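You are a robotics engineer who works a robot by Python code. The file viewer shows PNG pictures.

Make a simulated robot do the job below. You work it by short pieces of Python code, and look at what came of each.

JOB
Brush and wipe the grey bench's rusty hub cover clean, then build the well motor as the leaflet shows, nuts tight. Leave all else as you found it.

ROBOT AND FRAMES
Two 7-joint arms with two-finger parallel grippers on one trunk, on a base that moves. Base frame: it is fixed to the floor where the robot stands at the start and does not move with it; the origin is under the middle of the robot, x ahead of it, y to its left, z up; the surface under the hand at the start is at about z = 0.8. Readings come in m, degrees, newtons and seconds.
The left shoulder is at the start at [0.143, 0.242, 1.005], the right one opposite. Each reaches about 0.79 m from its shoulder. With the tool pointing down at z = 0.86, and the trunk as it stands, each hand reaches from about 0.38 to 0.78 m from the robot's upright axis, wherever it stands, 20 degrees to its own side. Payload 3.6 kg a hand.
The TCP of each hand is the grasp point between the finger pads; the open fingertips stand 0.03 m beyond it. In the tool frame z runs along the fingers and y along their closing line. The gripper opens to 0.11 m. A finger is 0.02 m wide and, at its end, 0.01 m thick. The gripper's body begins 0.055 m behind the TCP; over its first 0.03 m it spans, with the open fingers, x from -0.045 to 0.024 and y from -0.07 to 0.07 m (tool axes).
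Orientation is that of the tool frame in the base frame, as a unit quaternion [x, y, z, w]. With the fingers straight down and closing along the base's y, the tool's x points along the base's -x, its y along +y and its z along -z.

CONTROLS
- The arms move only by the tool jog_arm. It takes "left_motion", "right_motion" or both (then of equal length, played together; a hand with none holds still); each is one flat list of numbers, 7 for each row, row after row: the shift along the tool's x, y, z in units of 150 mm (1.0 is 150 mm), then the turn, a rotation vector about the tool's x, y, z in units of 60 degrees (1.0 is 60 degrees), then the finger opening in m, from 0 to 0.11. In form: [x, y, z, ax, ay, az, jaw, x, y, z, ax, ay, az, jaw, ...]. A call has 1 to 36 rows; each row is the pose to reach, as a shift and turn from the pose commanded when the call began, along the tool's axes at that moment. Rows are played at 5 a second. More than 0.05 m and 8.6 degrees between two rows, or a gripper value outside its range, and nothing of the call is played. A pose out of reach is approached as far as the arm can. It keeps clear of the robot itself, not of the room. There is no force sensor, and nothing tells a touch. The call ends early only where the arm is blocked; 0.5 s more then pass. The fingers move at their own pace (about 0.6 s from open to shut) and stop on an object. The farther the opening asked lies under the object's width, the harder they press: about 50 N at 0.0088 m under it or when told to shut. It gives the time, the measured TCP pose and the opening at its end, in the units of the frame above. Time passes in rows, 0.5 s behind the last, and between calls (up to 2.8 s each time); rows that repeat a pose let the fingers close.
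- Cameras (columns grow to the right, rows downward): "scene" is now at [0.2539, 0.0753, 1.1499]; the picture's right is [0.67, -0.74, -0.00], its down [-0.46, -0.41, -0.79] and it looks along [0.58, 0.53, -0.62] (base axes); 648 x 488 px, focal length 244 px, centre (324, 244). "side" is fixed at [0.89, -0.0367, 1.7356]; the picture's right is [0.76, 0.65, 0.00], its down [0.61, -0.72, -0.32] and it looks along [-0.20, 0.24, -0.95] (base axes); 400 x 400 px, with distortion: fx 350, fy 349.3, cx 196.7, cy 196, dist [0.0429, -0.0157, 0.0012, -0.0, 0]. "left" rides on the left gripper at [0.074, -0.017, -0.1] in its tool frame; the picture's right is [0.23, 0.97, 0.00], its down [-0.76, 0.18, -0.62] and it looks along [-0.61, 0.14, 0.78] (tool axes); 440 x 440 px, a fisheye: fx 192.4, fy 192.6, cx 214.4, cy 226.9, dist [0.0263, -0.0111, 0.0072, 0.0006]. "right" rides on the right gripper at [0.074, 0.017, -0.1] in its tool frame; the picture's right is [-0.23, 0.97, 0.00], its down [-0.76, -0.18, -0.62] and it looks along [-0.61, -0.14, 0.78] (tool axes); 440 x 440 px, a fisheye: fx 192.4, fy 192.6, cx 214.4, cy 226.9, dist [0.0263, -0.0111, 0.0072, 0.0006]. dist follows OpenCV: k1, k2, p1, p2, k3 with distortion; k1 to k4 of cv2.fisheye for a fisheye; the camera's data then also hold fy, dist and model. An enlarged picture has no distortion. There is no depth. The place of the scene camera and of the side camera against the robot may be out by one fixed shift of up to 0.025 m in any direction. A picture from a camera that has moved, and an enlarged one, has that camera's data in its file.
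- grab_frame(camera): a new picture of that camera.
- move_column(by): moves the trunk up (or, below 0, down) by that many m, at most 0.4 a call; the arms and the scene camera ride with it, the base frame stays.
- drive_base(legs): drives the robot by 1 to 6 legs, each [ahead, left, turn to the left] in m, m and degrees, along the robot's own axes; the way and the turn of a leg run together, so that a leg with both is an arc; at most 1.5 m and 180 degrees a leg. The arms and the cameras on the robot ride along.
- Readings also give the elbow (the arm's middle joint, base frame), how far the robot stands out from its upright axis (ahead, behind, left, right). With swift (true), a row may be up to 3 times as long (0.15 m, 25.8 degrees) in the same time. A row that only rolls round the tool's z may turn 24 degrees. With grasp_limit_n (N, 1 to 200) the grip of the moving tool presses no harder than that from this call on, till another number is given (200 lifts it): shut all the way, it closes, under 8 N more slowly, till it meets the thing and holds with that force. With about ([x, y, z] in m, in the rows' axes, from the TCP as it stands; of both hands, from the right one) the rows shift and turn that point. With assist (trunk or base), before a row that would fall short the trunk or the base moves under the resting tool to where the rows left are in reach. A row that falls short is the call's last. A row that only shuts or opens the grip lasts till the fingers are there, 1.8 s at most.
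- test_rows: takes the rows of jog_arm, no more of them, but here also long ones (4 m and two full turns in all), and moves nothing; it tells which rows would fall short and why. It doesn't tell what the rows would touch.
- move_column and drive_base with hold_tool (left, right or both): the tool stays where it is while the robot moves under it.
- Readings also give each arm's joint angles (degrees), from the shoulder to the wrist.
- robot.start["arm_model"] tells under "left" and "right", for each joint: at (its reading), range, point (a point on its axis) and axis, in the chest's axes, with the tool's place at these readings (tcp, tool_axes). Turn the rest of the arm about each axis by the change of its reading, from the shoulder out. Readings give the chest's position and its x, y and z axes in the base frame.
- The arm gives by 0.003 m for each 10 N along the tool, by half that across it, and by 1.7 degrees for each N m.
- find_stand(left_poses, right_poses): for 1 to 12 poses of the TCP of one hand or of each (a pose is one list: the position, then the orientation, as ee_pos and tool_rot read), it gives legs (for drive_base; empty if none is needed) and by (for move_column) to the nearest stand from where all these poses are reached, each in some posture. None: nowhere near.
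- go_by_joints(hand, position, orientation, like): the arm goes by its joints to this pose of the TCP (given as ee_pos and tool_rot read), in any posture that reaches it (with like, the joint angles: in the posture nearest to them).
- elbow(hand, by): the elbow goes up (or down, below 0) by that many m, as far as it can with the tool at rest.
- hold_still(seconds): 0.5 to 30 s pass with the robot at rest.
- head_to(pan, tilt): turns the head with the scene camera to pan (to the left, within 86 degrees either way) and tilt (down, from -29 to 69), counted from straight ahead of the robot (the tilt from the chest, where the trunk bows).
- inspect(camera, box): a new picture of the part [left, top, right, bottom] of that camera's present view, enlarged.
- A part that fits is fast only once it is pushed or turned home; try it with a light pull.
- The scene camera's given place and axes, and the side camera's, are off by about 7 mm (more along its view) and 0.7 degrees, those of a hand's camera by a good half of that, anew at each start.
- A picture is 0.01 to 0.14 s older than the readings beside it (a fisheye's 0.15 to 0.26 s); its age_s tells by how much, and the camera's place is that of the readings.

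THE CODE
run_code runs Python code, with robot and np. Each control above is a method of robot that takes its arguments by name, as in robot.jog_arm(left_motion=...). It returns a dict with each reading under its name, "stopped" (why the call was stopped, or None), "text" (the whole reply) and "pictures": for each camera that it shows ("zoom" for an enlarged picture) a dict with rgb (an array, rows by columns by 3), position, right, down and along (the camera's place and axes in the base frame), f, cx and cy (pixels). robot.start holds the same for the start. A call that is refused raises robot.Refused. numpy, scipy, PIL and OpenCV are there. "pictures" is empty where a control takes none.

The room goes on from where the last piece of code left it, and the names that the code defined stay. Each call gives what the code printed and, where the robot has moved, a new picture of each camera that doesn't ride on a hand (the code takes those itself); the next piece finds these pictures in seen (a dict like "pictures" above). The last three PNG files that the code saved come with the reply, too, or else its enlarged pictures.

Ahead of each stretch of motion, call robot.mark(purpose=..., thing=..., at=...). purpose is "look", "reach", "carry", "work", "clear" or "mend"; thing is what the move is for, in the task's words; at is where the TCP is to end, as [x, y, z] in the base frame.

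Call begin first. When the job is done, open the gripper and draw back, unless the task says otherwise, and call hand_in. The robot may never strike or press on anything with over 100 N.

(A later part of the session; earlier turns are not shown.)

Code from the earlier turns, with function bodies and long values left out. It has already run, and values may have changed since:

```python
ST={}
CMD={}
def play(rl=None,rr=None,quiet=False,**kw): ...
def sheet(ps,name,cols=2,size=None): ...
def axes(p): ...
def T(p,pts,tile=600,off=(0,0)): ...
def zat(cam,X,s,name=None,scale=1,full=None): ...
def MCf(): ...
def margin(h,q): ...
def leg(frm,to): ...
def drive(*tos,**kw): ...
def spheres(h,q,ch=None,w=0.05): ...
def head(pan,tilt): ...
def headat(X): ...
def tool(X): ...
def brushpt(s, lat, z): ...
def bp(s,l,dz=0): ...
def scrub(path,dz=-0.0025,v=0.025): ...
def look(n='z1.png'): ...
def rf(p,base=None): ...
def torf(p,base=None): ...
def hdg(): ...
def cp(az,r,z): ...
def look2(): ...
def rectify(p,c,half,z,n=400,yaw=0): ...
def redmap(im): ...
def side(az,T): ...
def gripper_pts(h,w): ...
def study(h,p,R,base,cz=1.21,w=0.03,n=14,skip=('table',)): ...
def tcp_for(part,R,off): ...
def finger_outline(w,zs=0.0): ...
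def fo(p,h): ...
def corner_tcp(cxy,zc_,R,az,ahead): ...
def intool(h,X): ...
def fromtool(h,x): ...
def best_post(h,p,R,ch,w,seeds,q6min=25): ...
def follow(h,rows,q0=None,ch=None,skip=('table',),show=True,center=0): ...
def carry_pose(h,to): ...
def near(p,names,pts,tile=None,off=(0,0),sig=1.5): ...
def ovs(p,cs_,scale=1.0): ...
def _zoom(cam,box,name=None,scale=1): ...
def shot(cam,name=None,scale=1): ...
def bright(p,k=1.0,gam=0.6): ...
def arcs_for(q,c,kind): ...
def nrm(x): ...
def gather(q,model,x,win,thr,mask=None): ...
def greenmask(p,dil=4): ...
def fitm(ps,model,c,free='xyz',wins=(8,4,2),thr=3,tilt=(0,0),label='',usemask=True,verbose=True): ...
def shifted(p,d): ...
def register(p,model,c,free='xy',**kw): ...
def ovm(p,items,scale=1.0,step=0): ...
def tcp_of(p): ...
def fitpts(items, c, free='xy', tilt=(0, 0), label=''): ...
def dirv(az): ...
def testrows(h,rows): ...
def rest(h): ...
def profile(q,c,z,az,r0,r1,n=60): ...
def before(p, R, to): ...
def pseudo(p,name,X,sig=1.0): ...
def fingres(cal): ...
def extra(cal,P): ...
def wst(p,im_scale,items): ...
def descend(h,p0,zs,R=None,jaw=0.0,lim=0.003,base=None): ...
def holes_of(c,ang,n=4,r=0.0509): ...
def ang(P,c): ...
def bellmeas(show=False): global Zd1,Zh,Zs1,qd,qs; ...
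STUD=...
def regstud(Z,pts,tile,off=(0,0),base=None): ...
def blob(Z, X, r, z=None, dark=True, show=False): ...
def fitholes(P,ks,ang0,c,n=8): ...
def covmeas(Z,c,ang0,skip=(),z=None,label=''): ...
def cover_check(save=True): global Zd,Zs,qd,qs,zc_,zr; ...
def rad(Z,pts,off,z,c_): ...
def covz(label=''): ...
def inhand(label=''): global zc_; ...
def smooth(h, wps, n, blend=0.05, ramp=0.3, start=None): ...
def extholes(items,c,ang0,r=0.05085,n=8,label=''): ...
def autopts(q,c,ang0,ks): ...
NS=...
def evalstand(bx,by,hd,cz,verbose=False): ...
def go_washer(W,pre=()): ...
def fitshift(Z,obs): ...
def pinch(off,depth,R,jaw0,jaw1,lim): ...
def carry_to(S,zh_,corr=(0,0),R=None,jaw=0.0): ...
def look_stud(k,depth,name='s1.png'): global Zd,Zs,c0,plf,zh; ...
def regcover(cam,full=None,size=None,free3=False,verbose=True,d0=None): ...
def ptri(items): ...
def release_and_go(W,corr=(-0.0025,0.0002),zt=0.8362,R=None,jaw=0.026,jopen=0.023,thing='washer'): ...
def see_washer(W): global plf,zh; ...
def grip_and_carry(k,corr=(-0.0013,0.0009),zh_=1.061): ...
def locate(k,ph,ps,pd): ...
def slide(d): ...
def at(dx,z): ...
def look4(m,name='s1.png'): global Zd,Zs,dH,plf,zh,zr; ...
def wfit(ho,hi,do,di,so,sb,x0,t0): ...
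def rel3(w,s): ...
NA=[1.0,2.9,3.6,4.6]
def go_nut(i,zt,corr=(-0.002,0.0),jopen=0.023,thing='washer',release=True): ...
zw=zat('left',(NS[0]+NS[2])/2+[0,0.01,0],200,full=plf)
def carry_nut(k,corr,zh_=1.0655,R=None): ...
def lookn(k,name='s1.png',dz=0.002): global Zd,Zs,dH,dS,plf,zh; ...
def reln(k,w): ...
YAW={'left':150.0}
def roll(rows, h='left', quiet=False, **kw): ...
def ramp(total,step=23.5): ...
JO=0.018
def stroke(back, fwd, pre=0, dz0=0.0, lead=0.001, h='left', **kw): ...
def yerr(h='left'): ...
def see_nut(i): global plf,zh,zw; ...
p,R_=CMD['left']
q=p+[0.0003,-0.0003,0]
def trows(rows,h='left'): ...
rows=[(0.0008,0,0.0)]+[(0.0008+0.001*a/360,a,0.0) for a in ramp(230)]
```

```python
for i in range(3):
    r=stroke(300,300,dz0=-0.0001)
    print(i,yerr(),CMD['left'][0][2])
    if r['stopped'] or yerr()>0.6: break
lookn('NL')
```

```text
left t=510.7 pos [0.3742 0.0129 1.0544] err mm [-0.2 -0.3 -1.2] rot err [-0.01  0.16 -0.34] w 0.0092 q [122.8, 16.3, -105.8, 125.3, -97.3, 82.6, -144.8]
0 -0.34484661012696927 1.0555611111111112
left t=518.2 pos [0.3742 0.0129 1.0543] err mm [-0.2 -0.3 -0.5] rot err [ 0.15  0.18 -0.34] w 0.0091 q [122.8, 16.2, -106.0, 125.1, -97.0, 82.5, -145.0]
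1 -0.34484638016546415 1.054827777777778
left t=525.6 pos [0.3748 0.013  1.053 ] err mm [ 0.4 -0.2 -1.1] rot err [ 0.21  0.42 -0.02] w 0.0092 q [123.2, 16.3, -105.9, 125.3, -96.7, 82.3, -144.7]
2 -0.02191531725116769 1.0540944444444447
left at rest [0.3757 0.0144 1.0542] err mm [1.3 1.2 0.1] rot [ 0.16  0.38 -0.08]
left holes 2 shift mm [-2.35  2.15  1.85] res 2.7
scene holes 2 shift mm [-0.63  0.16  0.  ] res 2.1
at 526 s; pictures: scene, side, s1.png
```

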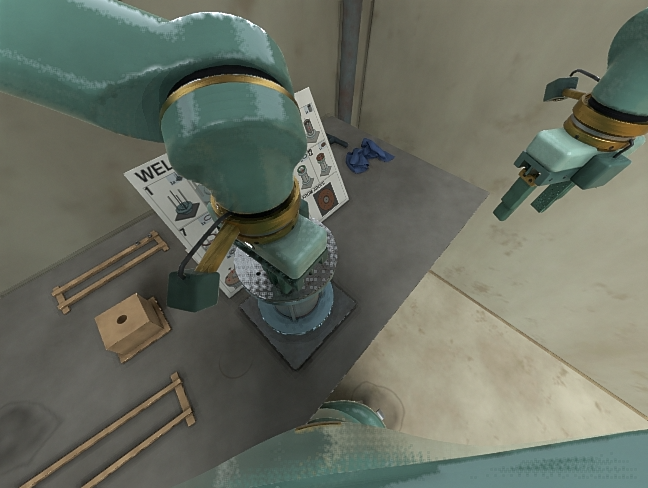

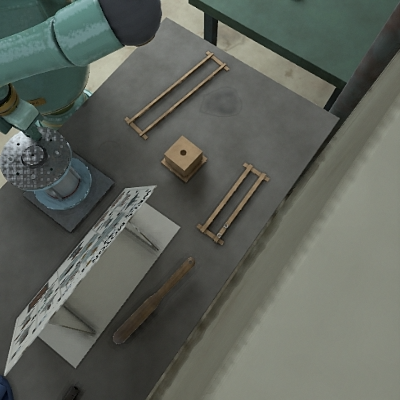

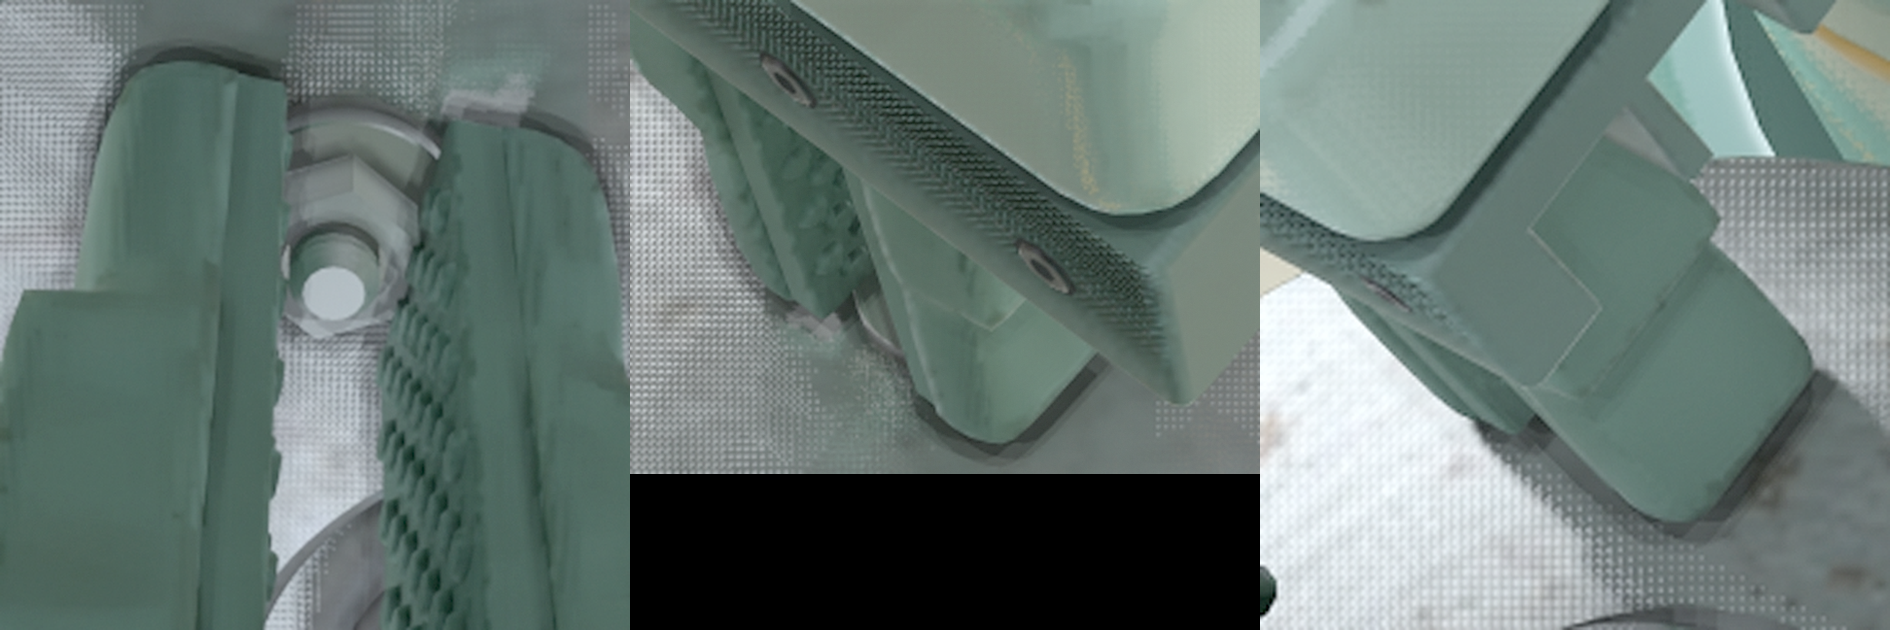

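```python
r=stroke(240,115,dz0=-0.0001,grasp_limit_n=200); print(yerr(),YAW)
def snug(n=5,step=14):
    for i in range(n):
        w=ST['left']['w'] if isinstance(ST.get('left'),dict) and 'w' in ST['left'] else None
        if yerr()>0.5: break
        roll([(0,step,0.0)]); print(' step',i,round(yerr(),2))
print(ST.keys() if isinstance(ST,dict) else type(ST))
```

```text
left t=530.7 pos [0.3746 0.0125 1.0535] err mm [ 0.2 -0.7 -0.4] rot err [0.12 0.3  0.03] w 0.0094 q [118.6, 17.3, -101.7, 125.2, -101.6, 88.5, -20.6]
0.028225222402873982 {'left': np.float64(45.0)}
dict_keys(['stopped', 'clock', 'left_ee_pos', 'left_tool_rot', 'left_gripper_width', 'left_joint angles', 'left_elbow', 'right_ee_pos', 'right_tool_rot', 'right_gripper_width', 'right_joint angles', 'right_elbow', 'trunk travel left (down, up)', 'robot x, y, heading', 'stands out', 'chest position', 'chest axes', 'head pan, tilt', 'taken', "right joints allow a turn about the tool's z of", "left joints allow a turn about the tool's z of", 'cut short', '3.76 times; it has an f, cx and cy of its own', '6.07 times; it has an f, cx and cy of its own', '8.10 times; it has an f, cx and cy of its own', '6.47 times; it has an f, cx and cy of its own', '13.36 times; it has an f, cx and cy of its own', '3.74 times; it has an f, cx and cy of its own', '6.45 times; it has an f, cx and cy of its own', '13.40 times; it has an f, cx and cy of its own', '6.10 times; it has an f, cx and cy of its own', '9.21 times; it has an f, cx and cy of its own', '5.25 times; it has an f, cx and cy of its own', '2.93 times; it has an f, cx and cy of its own', '4.66 times; it has an f, cx and cy of its own', '6.08 times; it has an f, cx and cy of its own', '2.62 times; it has an f, cx and cy of its own', '5.28 times; it has an f, cx and cy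 of its own', '10.03 times; it has an f, cx and cy of its own', '12.84 times; it has an f, cx and cy of its own', '5.31 times; it has an f, cx and cy of its own', '5.78 times; it has an f, cx and cy of its own', '5.77 times; it has an f, cx and cy of its own', '9.11 times; it has an f, cx and cy of its own', '10.80 times; it has an f, cx and cy of its own', '2.24 times; it has an f, cx and cy of its own', '15.82 times; it has an f, cx and cy of its own', '6.48 times; it has an f, cx and cy of its own', '4.04 times; it has an f, cx and cy of its own', '0.53 times; it has an f, cx and cy of its own', '7.81 times; it has an f, cx and cy of its own', '7.30 times; it has an f, cx and cy of its own', '1.88 times; it has an f, cx and cy of its own', '5.40 times; it has an f, cx and cy of its own', '6.09 times; it has an f, cx and cy of its own', '7.18 times; it has an f, cx and cy of its own', '1.90 times; it has an f, cx and cy of its own', '3.14 times; it has an f, cx and cy of its own', '4.98 times; it has an f, cx and cy of its own', '3.00 times; it has an f, cx and cy of its own', '14.73 times; it has an f, cx and cy of its own', '15.47 times; it has an f, cx and cy of its own', '2.05 times; it has an f, cx and cy of its own', '5.88 times; it has an f, cx and cy of its own', '1.52 times; it has an f, cx and cy of its own', '4.05 times; it has an f, cx and cy of its own', '4.46 times; it has an f, cx and cy of its own', '2.39 times; it has an f, cx and cy of its own', '1.85 times; it has an f, cx and cy of its own', '7.99 times; it has an f, cx and cy of its own', '8.04 times; it has an f, cx and cy of its own', '1.66 times; it has an f, cx and cy of its own', '5.73 times; it has an f, cx and cy of its own', '1.73 times; it has an f, cx and cy of its own', '6.70 times; it has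 an f, cx and cy of its own', '1.72 times; it has an f, cx and cy of its own', '6.69 times; it has an f, cx and cy of its own', '1.55 times; it has an f, cx and cy of its own', '1.84 times; it has an f, cx and cy of its own', '5.14 times; it has an f, cx and cy of its own', '4.88 times; it has an f, cx and cy of its own', '1.42 times; it has an f, cx and cy of its own', '1.43 times; it has an f, cx and cy of its own', '1.61 times; it has an f, cx and cy of its own', '1.64 times; it has an f, cx and cy of its own', '3.41 times; it has an f, cx and cy of its own', '3.08 times; it has an f, cx and cy of its own', '1.08 times; it has an f, cx and cy of its own', '5.70 times; it has an f, cx and cy of its own', '5.02 times; it has an f, cx and cy of its own', '4.63 times; it has an f, cx and cy of its own', '3.86 times; it has an f, cx and cy of its own', '8.93 times; it has an f, cx and cy of its own', '3.05 times; it has an f, cx and cy of its own', '4.64 times; it has an f, cx and cy of its own', '3.06 times; it has an f, cx and cy of its own', '7.31 times; it has an f, cx and cy of its own', '2.17 times; it has an f, cx and cy of its own', '1.24 times; it has an f, cx and cy of its own', '3.19 times; it has an f, cx and cy of its own', '5.61 times; it has an f, cx and cy of its own', '2.03 times; it has an f, cx and cy of its own', '2.44 times; it has an f, cx and cy of its own', '5.58 times; it has an f, cx and cy of its own', '5.18 times; it has an f, cx and cy of its own', '4.89 times; it has an f, cx and cy of its own', '1.12 times; it has an f, cx and cy of its own', '15.25 times; it has an f, cx and cy of its own', '5.54 times; it has an f, cx and cy of its own', '2.47 times; it has an f, cx and cy of its own', '4.90 times; it has an f, cx and cy of its own', '2.04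 times; it has an f, cx and cy of its own', '5.74 times; it has an f, cx and cy of its own', '8.88 times; it has an f, cx and cy of its own', '1.10 times; it has an f, cx and cy of its own', '5.99 times; it has an f, cx and cy of its own', '13.32 times; it has an f, cx and cy of its own', '2.22 times; it has an f, cx and cy of its own', '6.05 times; it has an f, cx and cy of its own', '6.03 times; it has an f, cx and cy of its own', '14.35 times; it has an f, cx and cy of its own', '13.43 times; it has an f, cx and cy of its own', '1.35 times; it has an f, cx and cy of its own', '1.56 times; it has an f, cx and cy of its own', '0.84 times; it has an f, cx and cy of its own', '8.53 times; it has an f, cx and cy of its own', '16.00 times; it has an f, cx and cy of its own', '4.79 times; it has an f, cx and cy of its own', '1.28 times; it has an f, cx and cy of its own', '0.85 times; it has an f, cx and cy of its own', '7.08 times; it has an f, cx and cy of its own', '1.70 times; it has an f, cx and cy of its own', '0.86 times; it has an f, cx and cy of its own', '1.49 times; it has an f, cx and cy of its own', '7.07 times; it has an f, cx and cy of its own', '1.59 times; it has an f, cx and cy of its own', '7.12 times; it has an f, cx and cy of its own'])
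at 531 s; pictures: scene, side
```

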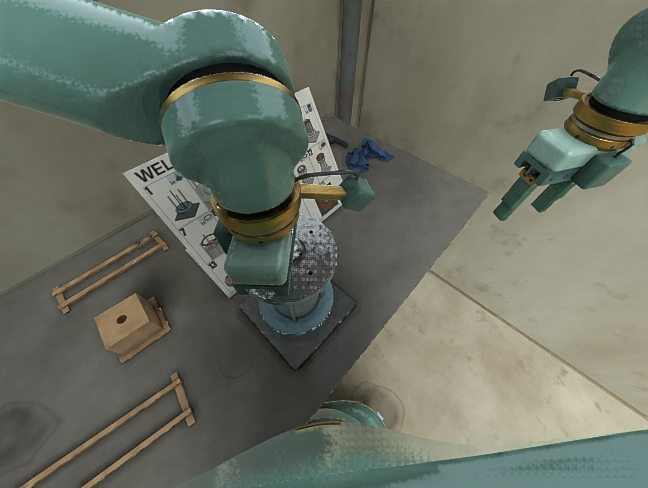

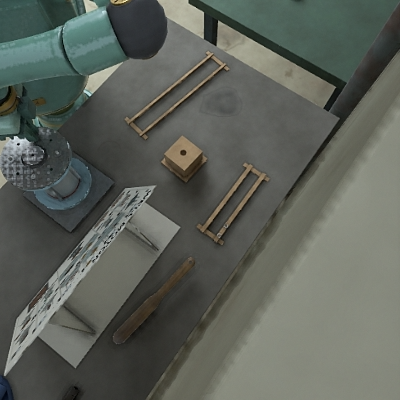

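```python
lookn('NL'); print(ST['left_gripper_width'],yerr())
```

```text
left at rest [0.3748 0.0137 1.0546] err mm [0.4 0.5 0.7] rot [ 0.06  0.22 -0.06]
left holes 3 shift mm [ 0.53 -0.25 -0.01] res 3.4
scene holes 2 shift mm [-0.94  0.12  0.  ] res 0.6
0.0094 -0.059070860986256975
at 531 s; pictures: s1.png
```

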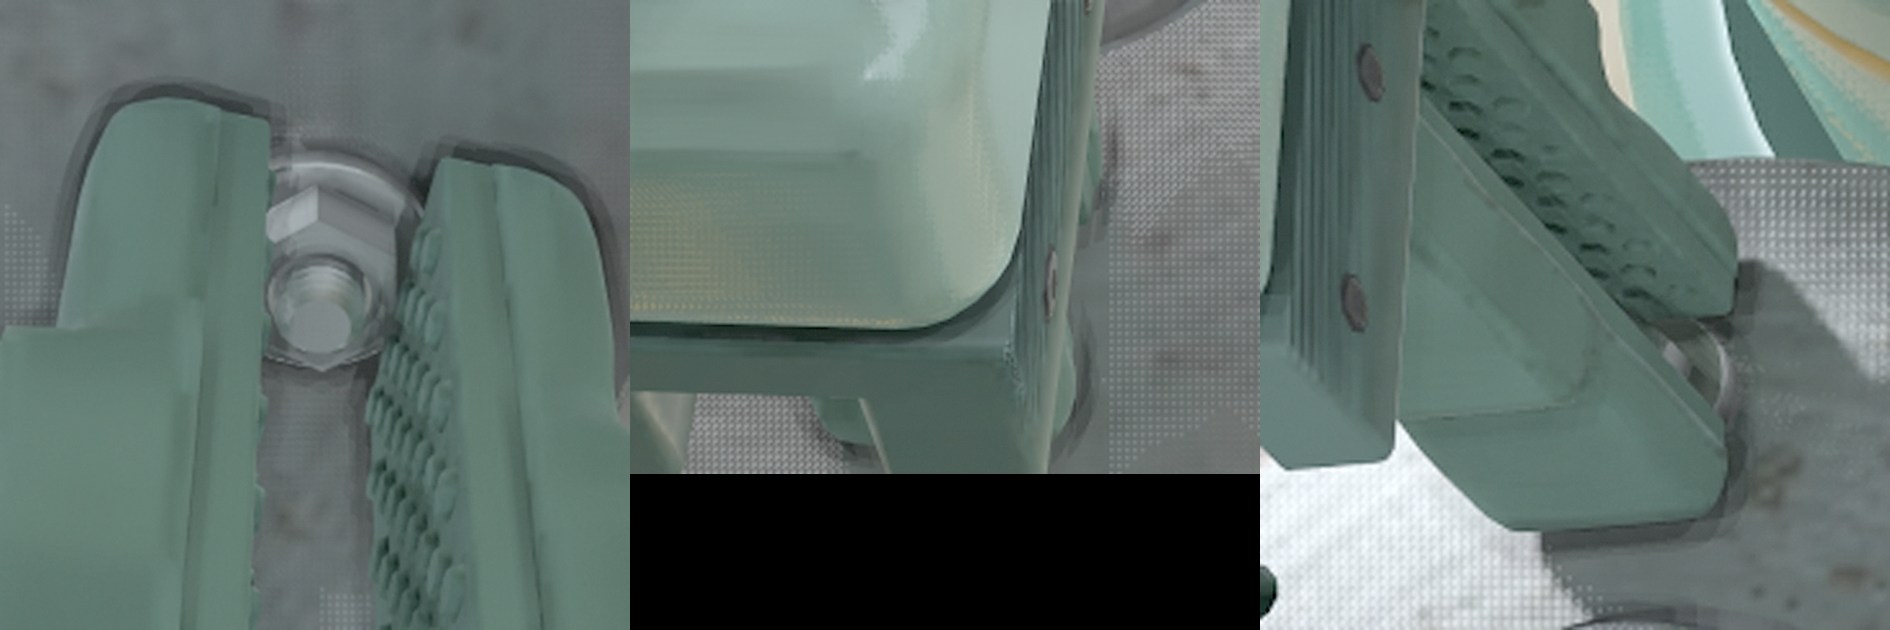

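```python
print(NA)
robot.mark(purpose='clear',thing='nut',at=[float(v) for v in CMD['left'][0]+[0,0,0.035]])
roll([(0,0,JO)])
r=go_nut(2,0.848,corr=(-0.0005,0.0),jopen=JO,release=False)
if r is not None: see_nut(2)
```

```text
[1.0, 2.9, 3.6, 4.6]
left t=531.5 pos [0.375  0.0131 1.0533] err mm [ 0.6 -0.1 -0.6] rot err [-0.06 -0.15 -0.33] w 0.0175 q [118.8, 17.4, -101.7, 125.5, -102.0, 88.5, -20.4]
end q [  92.   41. -120.   53.  -91.   72.  -92.] min margin 12 max err 0.0000 {'leaf': (0.041, 0.108), 'studs': (0.036, 0.2), 'wall': (0.031, 0.054), 'bell': (0.045, 0.217), 'cover': (0.037, 0.207)}
left every row is in reach
left t=536.0 pos [0.8172 0.1706 0.8491] err mm [ 1.5 -2.2  1.1] rot err [ 0.16 -0.04 -0.16] w 0.0197 q [89.8, 41.8, -115.3, 52.6, -95.8, 73.9, -92.1]
left at rest [0.8172 0.1715 0.8486] err mm [ 1.5 -1.3  0.6] rot [ 0.1  -0.08 -0.17]
at 536 s; pictures: scene, side, s1.png
```

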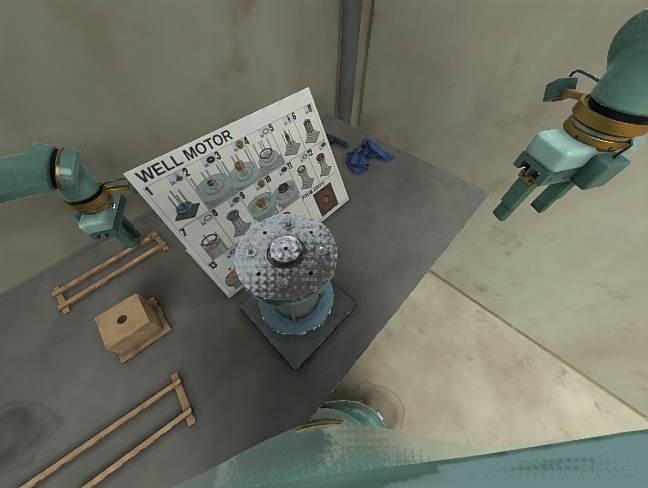

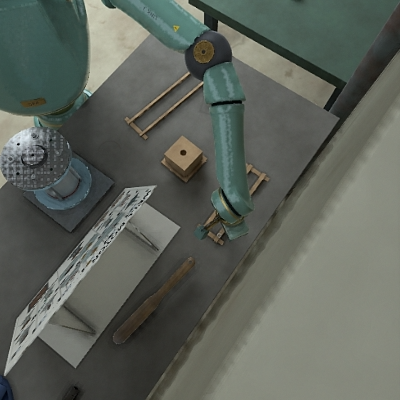

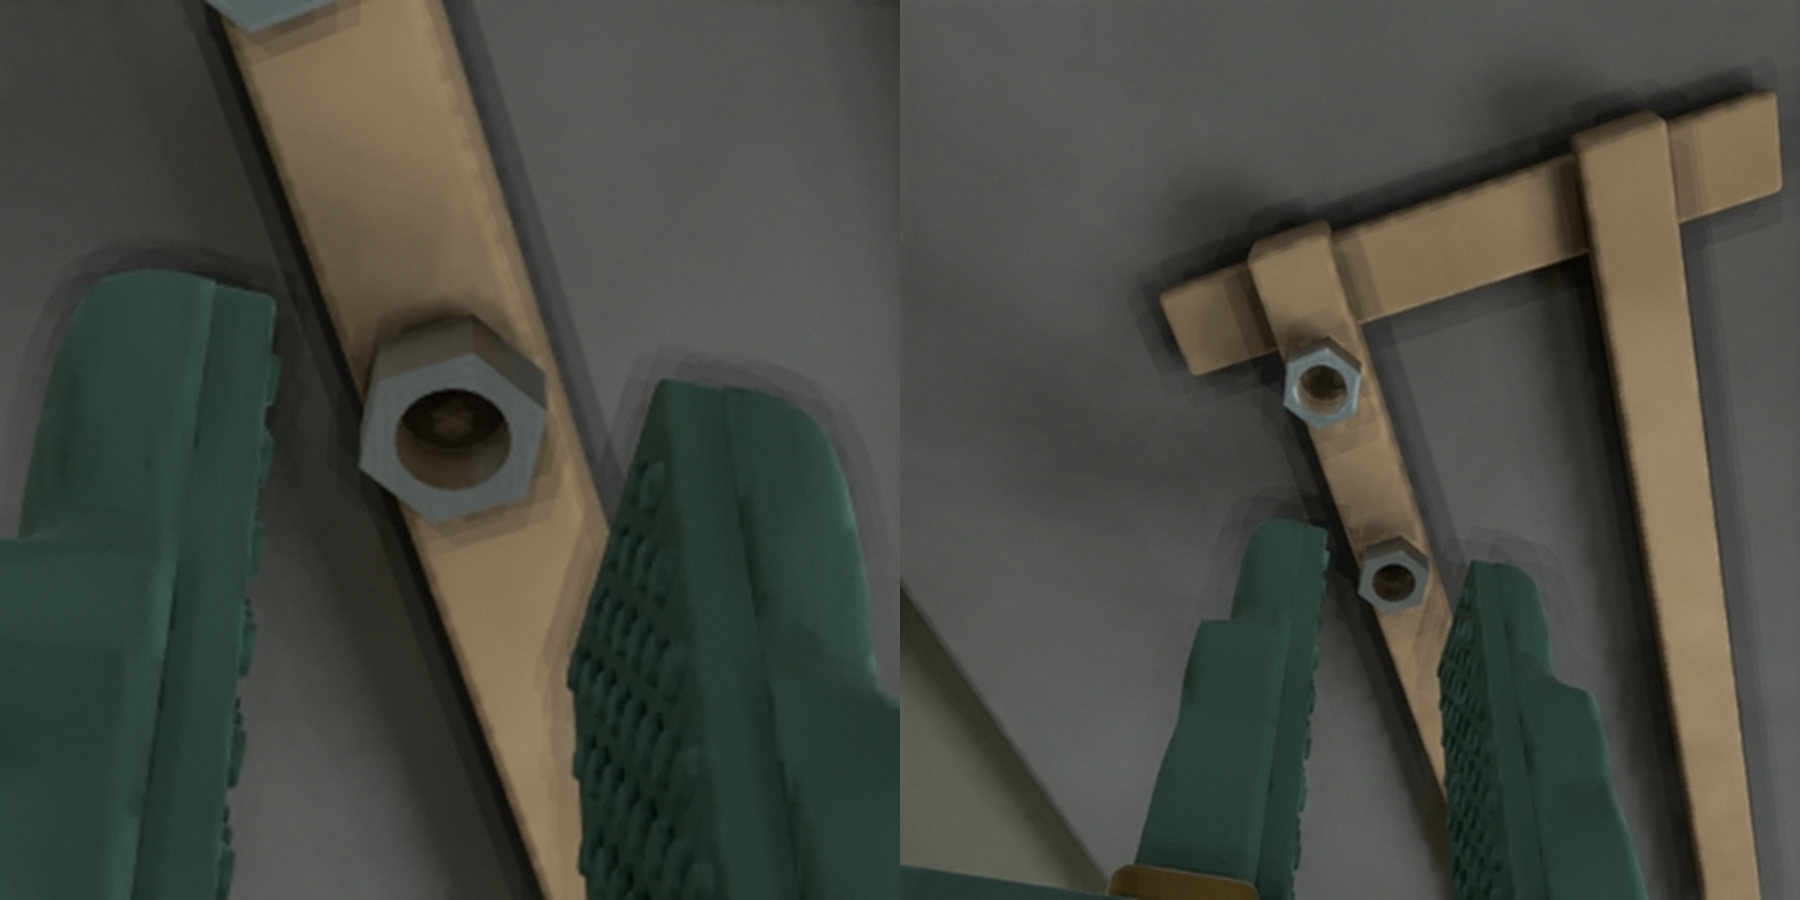

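```python
d=fitshift(zw,list(zip([NS[2],NS[3]],T(zw,[(1393,582),(1322,385)],900,(900,0)))))
offN=intool('left',NS[2]-d); print(offN)
if abs(offN[0])<0.003 and abs(offN[1])<0.003 and 0.034<offN[2]<0.0385:
    p0,R_=CMD['left']; tgt=p0+R_.apply([offN[0],offN[1],offN[2]-0.0273])
    robot.mark(purpose='reach',thing='nut',at=[float(v) for v in tgt])
    r=pinch(offN,0.0273,R_,0.02,0.017,25)
    plf=rest('left'); zh=zat('left',NS[2],60,full=plf); sheet([bright(zh)],'s1.png',cols=1,size=700)
```

```text
shift mm [0.33 1.5  0.62] res [ 0.6 -0.2 -0.5  0.2]
[0.0009 0.0011 0.0352]
left t=537.7 pos [0.815  0.1709 0.8408] err mm [ 0.6 -1.6  0.7] rot err [ 0.19  0.12 -0.16] w 0.009 q [88.8, 41.4, -115.1, 51.9, -95.6, 73.2, -92.1]
left at rest [0.8159 0.1716 0.8416] err mm [ 1.6 -0.9  1.5] rot [ 0.11  0.   -0.12]
at 538 s; pictures: scene, side, s1.png
```

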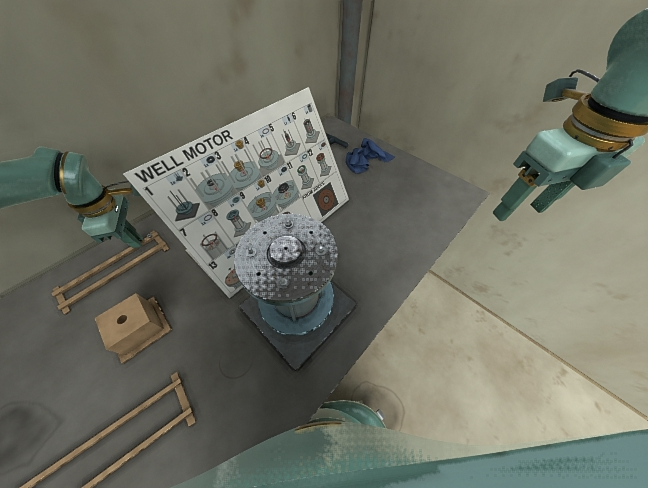

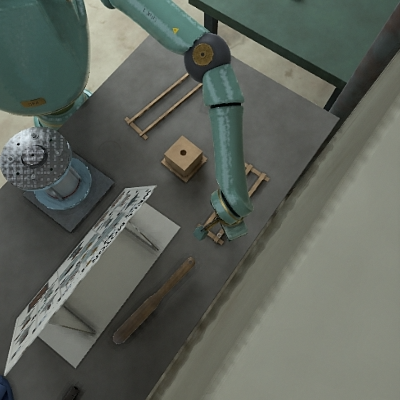

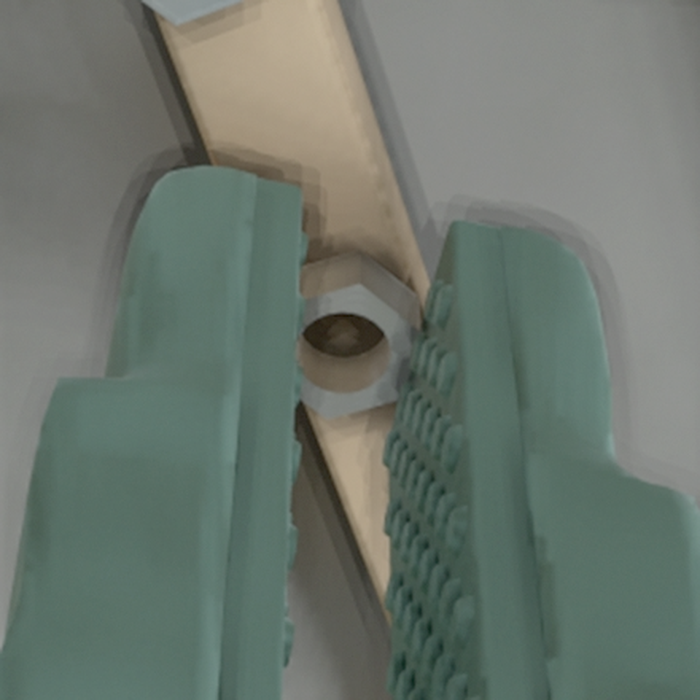

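```python
ok=carry_nut('FL',(-0.0007,0.0008))
if ok: lookn('FL')
```

```text
end q [ 113.   28.  -98.  121. -108.  100.   67.] min margin 13 max err 0.0000 {'leaf': (0.042, 0.103), 'studs': (0.004, 0.174), 'stator': (0.057, 0.229), 'wall': (0.032, 0.056), 'bell': (0.023, 0.195), 'cover': (0.015, 0.18)}
left every row is in reach
left t=542.2 pos [0.4457 0.0162 1.0647] err mm [ 0.2 -1.  -0.8] rot err [-0.11  0.03  0.09] w 0.009 q [114.0, 27.9, -98.2, 120.8, -107.6, 98.7, 67.5]
left at rest [0.4459 0.0162 1.0661] err mm [ 0.4 -1.   0.6] rot [-0.14  0.08  0.2 ]
left holes 3 shift mm [ 0.09 -0.27  0.02] res 0.2
scene holes 4 shift mm [-0.97  0.35  0.  ] res 1.3
at 542 s; pictures: scene, side, s1.png
```

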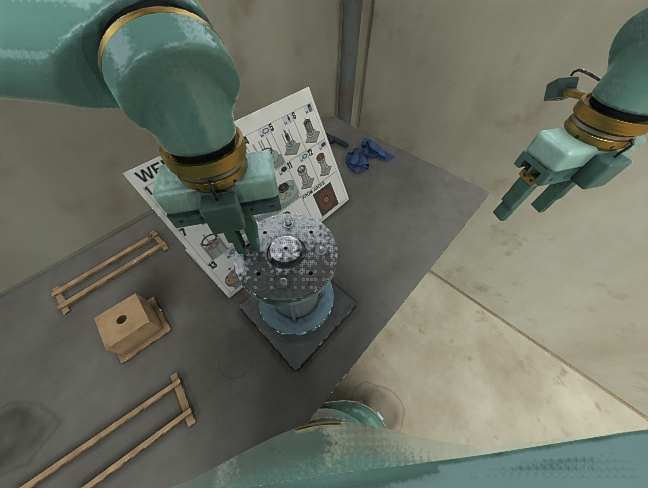

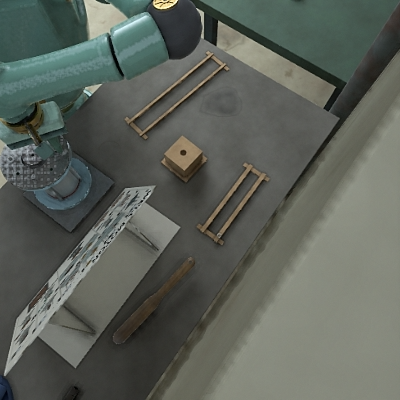

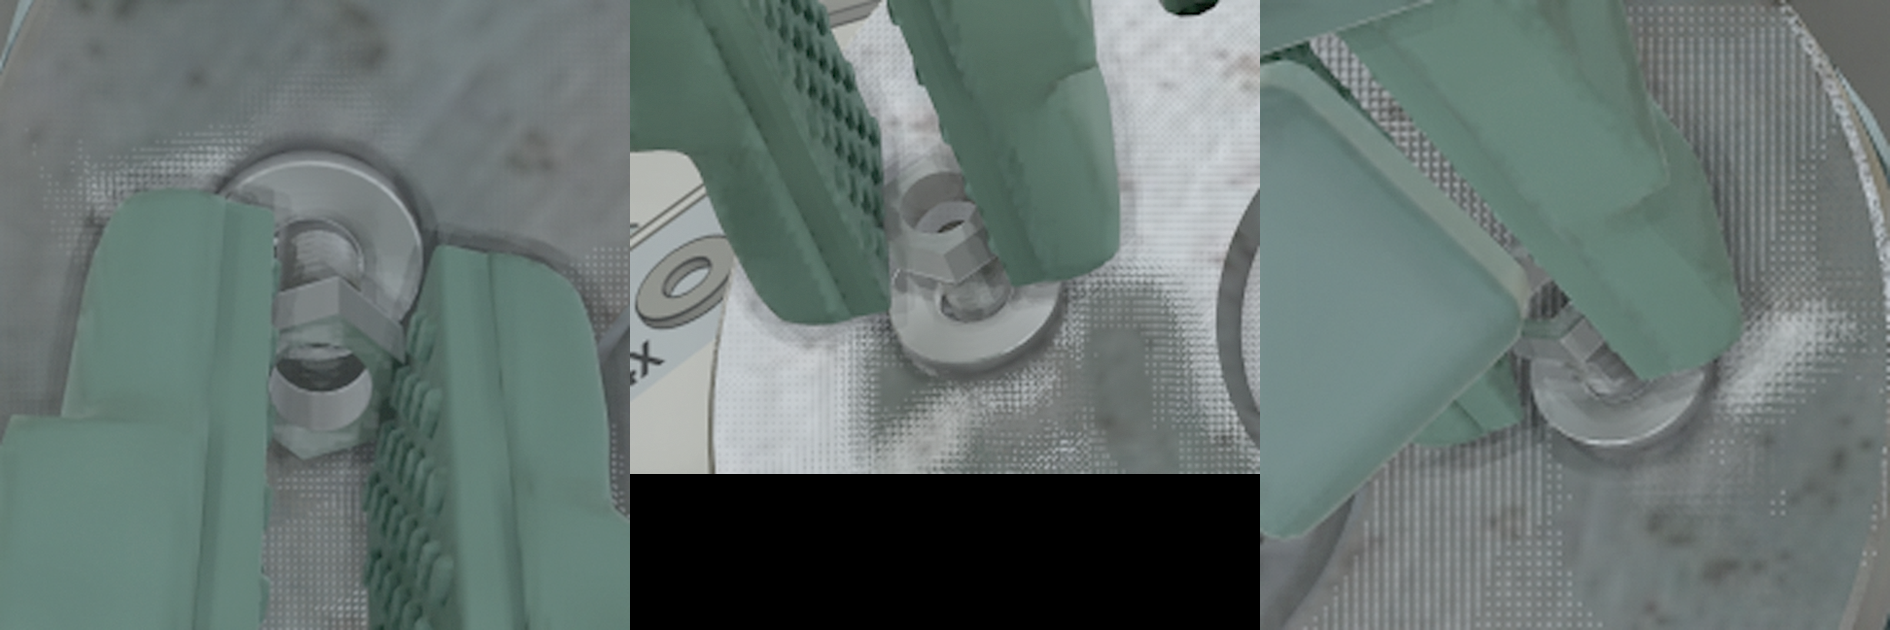

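```python
d=reln('FL',[(321,388),(936,202),None])
if np.hypot(d[0],d[1])<0.0012:
    p,R_=CMD['left']; q=p+[d[0],d[1],0]; dn=d[2]+0.0026
    robot.mark(purpose='carry',thing='nut',at=[float(STUD['FL'][0]),float(STUD['FL'][1]),float(p[2]+dn)])
    play(rl=[(q+[0,0,dn*0.25],R_,0.0),(q+[0,0,dn*0.65],R_,0.0),(q+[0,0,dn],R_,0.0),(q+[0,0,dn],R_,0.0)])
    lookn('FL')
```

```text
tri [0.4449 0.0166 1.0381] [0.28 0.28]
to go [ 1.27 -0.24 -7.76] in tool [-1.28 -0.18 28.11]
at 542 s; pictures: none, as the robot has not moved
```

```python
p,R_=CMD['left']; q=p+[d[0],d[1],0]; dn=d[2]+0.0023
robot.mark(purpose='carry',thing='nut',at=[float(STUD['FL'][0]),float(STUD['FL'][1]),float(p[2]+dn)])
play(rl=[(q+[0,0,-0.0005],R_,0.0),(q+[0,0,dn*0.35],R_,0.0),(q+[0,0,dn*0.7],R_,0.0),(q+[0,0,dn],R_,0.0),(q+[0,0,dn],R_,0.0)])
lookn('FL'); print(CMD['left'][0])
```

```text
left t=543.3 pos [0.4472 0.0144 1.0608] err mm [ 0.4 -2.6  0.8] rot err [-0.11  0.03  0.09] w 0.009 q [113.5, 27.9, -98.6, 120.7, -108.1, 98.3, 67.6]
left at rest [0.4478 0.0158 1.0605] err mm [ 1.1 -1.2  0.4] rot [-0.13  0.11  0.23]
left holes 3 shift mm [-0.63  0.1   1.84] res 0.1
scene holes 4 shift mm [-0.96  0.29  0.  ] res 1.2
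[0.4468 0.017  1.06  ]
at 543 s; pictures: scene, side, s1.png
```

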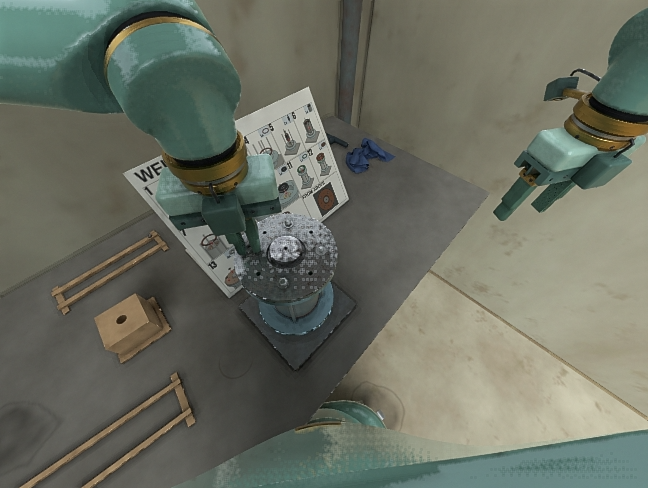

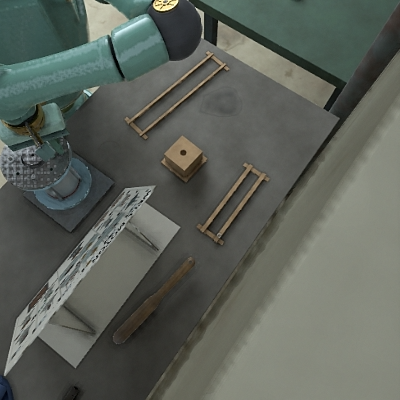

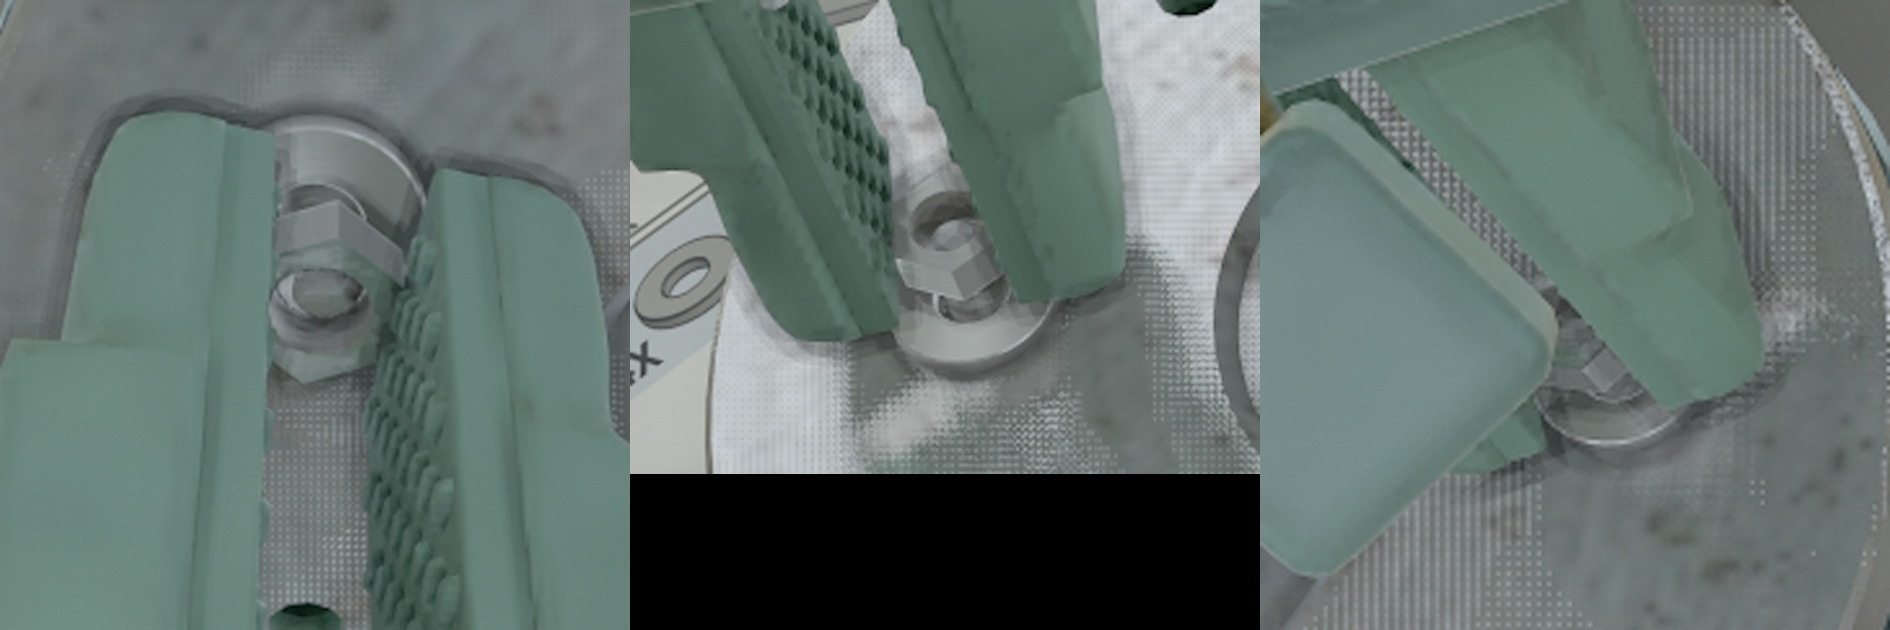

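```python
YAW['left']=150.0
rows=[(0.0019,0,0.0)]+[(0.0019+0.001*a/360,a,0.0) for a in ramp(230)]
trows(rows); trows([(0,a,0.0) for a in ramp(-70)])
robot.mark(purpose='work',thing='nut',at=[float(STUD['FL'][0]),float(STUD['FL'][1]),1.054])
r=roll(rows+[rows[-1]]); print(yerr(),CMD['left'][0])
lookn('FL')
```

```text
every row is in reach
every row is in reach
left t=546.2 pos [0.4467 0.016  1.0584] err mm [-0.1 -1.   0.9] rot err [ 0.24  0.1  -0.18] w 0.009 q [124.4, 25.2, -110.5, 120.7, -96.5, 84.5, -159.8]
-0.18336129705095416 [0.4468 0.017  1.0575]
left at rest [0.4466 0.0165 1.0606] err mm [-0.2 -0.5  3.1] rot [ 0.18  0.15 -0.02]
left holes 2 shift mm [-0.6   0.47 -0.62] res 1.5
scene holes 3 shift mm [-0.94  0.26  0.  ] res 1.5
at 546 s; pictures: scene, side, s1.png
```

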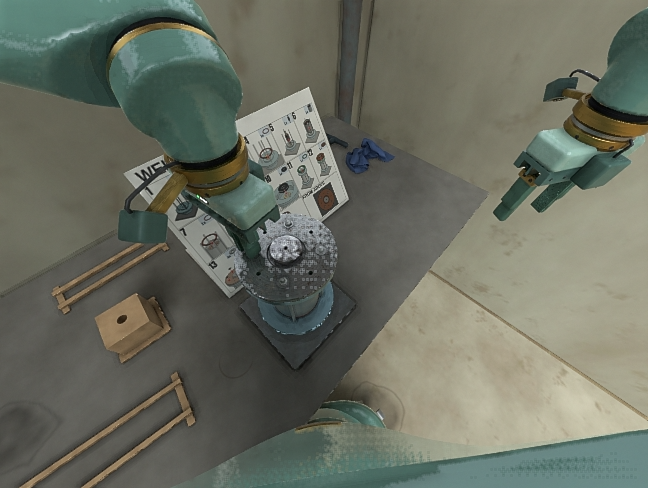

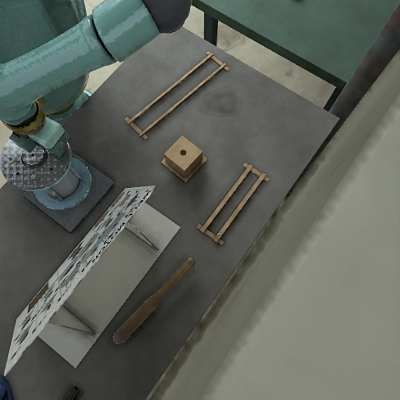

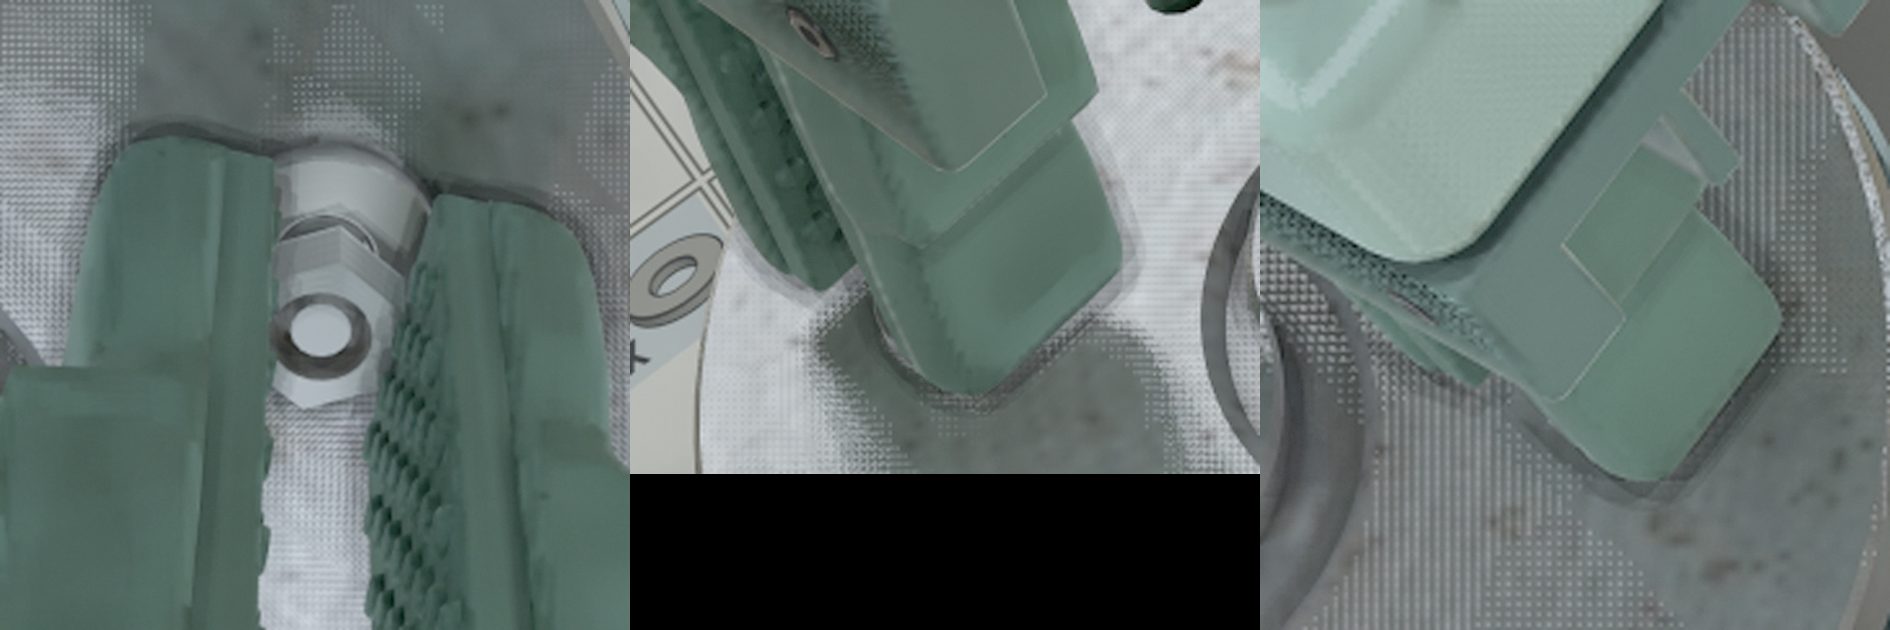

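```python
for i in range(5):
    r=stroke(300,300,dz0=-0.00015)
    print(i,round(yerr(),2),round(CMD['left'][0][2],4))
    if r['stopped'] or yerr()>0.7 or ST['left_gripper_width']>0.0098 or ST['left_gripper_width']<0.008: break
lookn('FL')
```

```text
left t=553.7 pos [0.4463 0.0151 1.0566] err mm [-0.5 -1.9 -0.2] rot err [ 0.06  0.25 -0.27] w 0.0091 q [123.3, 25.2, -110.5, 120.7, -97.4, 84.4, -159.6]
0 -0.27 1.0568
left t=561.3 pos [0.4463 0.0176 1.0571] err mm [-0.5  0.6  1. ] rot err [ 0.46  0.37 -0.34] w 0.009 q [123.4, 25.1, -110.8, 120.5, -97.0, 84.3, -160.0]
1 -0.34 1.0561
left t=568.9 pos [0.4454 0.0159 1.0555] err mm [-1.4 -1.1  0. ] rot err [ 0.38  0.28 -0.34] w 0.009 q [123.6, 25.0, -111.1, 120.6, -97.0, 83.8, -159.7]
2 -0.34 1.0555
left t=576.3 pos [0.4454 0.0159 1.0555] err mm [-1.4 -1.1  0.7] rot err [ 0.38  0.28 -0.1 ] w 0.0091 q [123.1, 24.9, -111.0, 120.6, -97.5, 84.1, -159.4]
3 -0.1 1.0548
left t=583.8 pos [0.4465 0.0167 1.0538] err mm [-0.3 -0.3 -0.3] rot err [ 0.24  0.1  -0.18] w 0.009 q [124.3, 24.7, -111.8, 120.9, -96.4, 82.9, -159.2]
4 -0.18 1.0541
left at rest [0.4452 0.0177 1.0554] err mm [-1.6  0.8  1.4] rot [ 0.15  0.16 -0.19]
left holes 2 shift mm [ 0.89 -3.53 -2.45] res 3.7
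scene holes 3 shift mm [-1.05  0.36  0.  ] res 0.7
at 584 s; pictures: scene, side, s1.png
```

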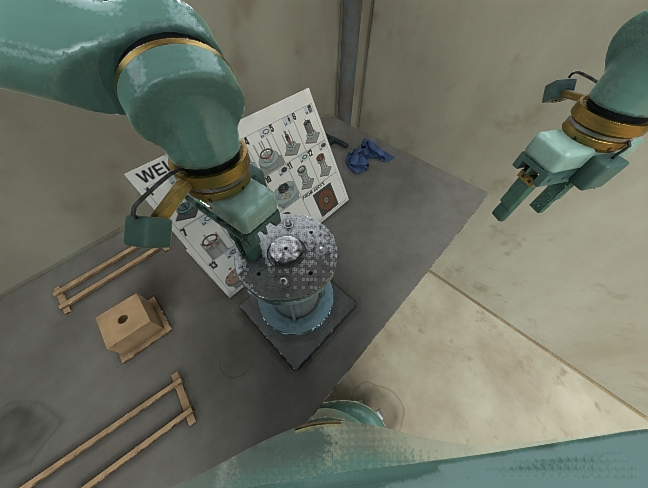

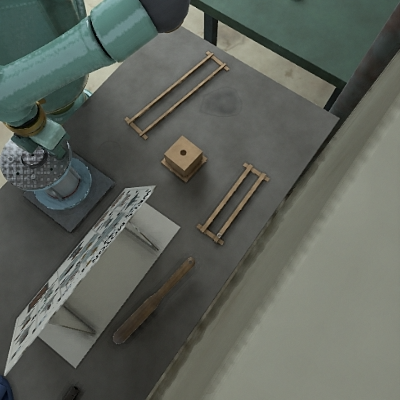

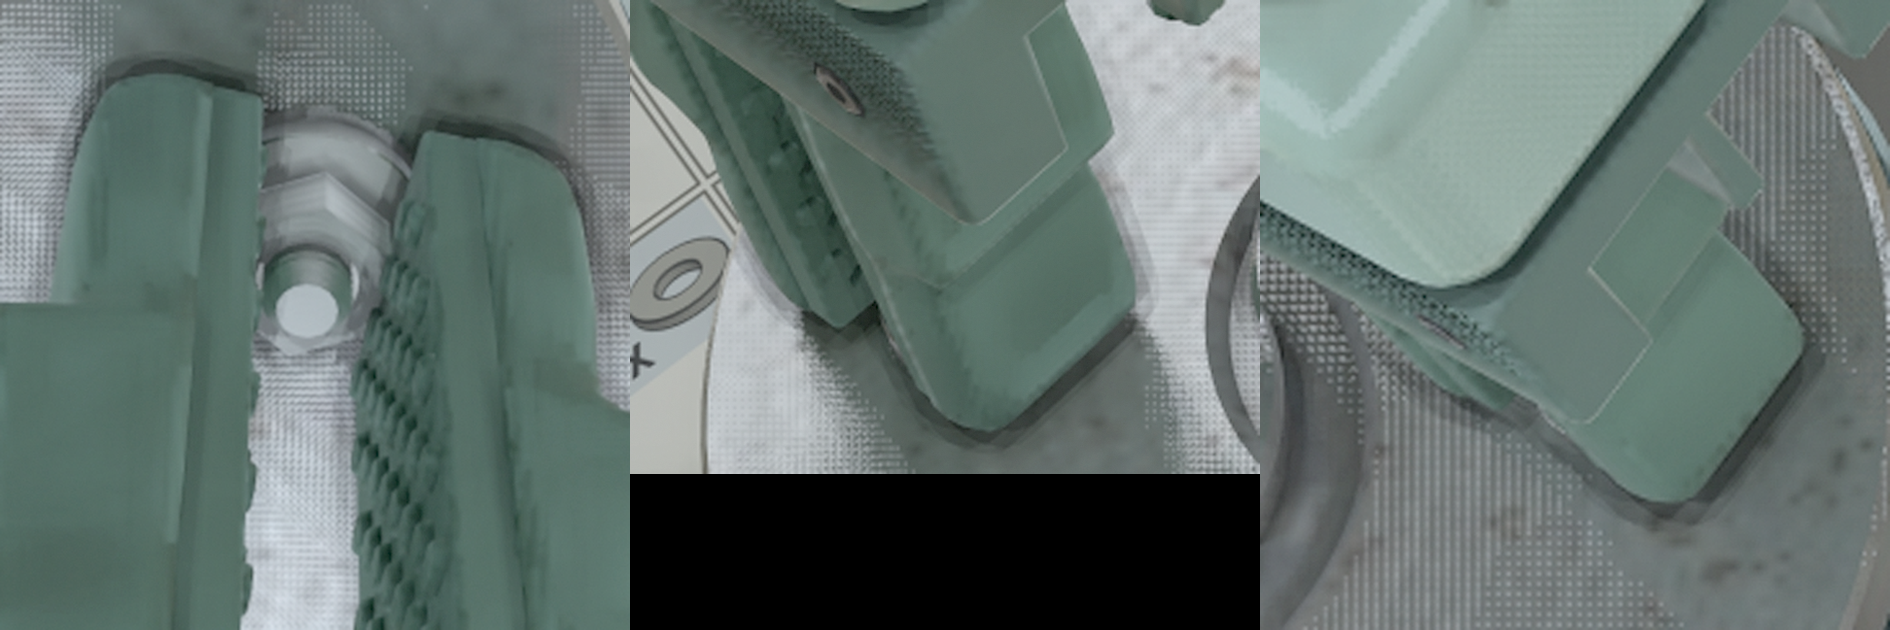

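```python
r=stroke(240,110,dz0=-0.0001,grasp_limit_n=200); print(round(yerr(),2),YAW)
for i in range(4):
    if ST['left_gripper_width']>=0.0090 or yerr()>0.45: break
    roll([(0,14,0.0)]); print(' step',i,round(yerr(),2))
lookn('FL')
```

```text
left t=588.9 pos [0.4441 0.0141 1.0535] err mm [-2.7 -2.9 -0.4] rot err [0.11 0.3  0.05] w 0.0089 q [118.9, 26.3, -105.9, 120.6, -102.0, 89.7, -30.0]
0.05 {'left': np.float64(50.0)}
left t=589.7 pos [0.4452 0.0149 1.0538] err mm [-1.6 -2.1 -0.1] rot err [0.11 0.4  0.  ] w 0.0091 q [119.5, 26.0, -107.4, 120.6, -101.2, 87.9, -43.6]
 step 0 0.0
left at rest [0.4452 0.0155 1.0554] err mm [-1.5 -1.5  1.5] rot [0.16 0.31 0.18]
left holes 4 shift mm [-0.7  -0.14  0.03] res 0.4
scene holes 4 shift mm [-0.98  0.29  0.  ] res 0.8
at 590 s; pictures: scene, side, s1.png
```

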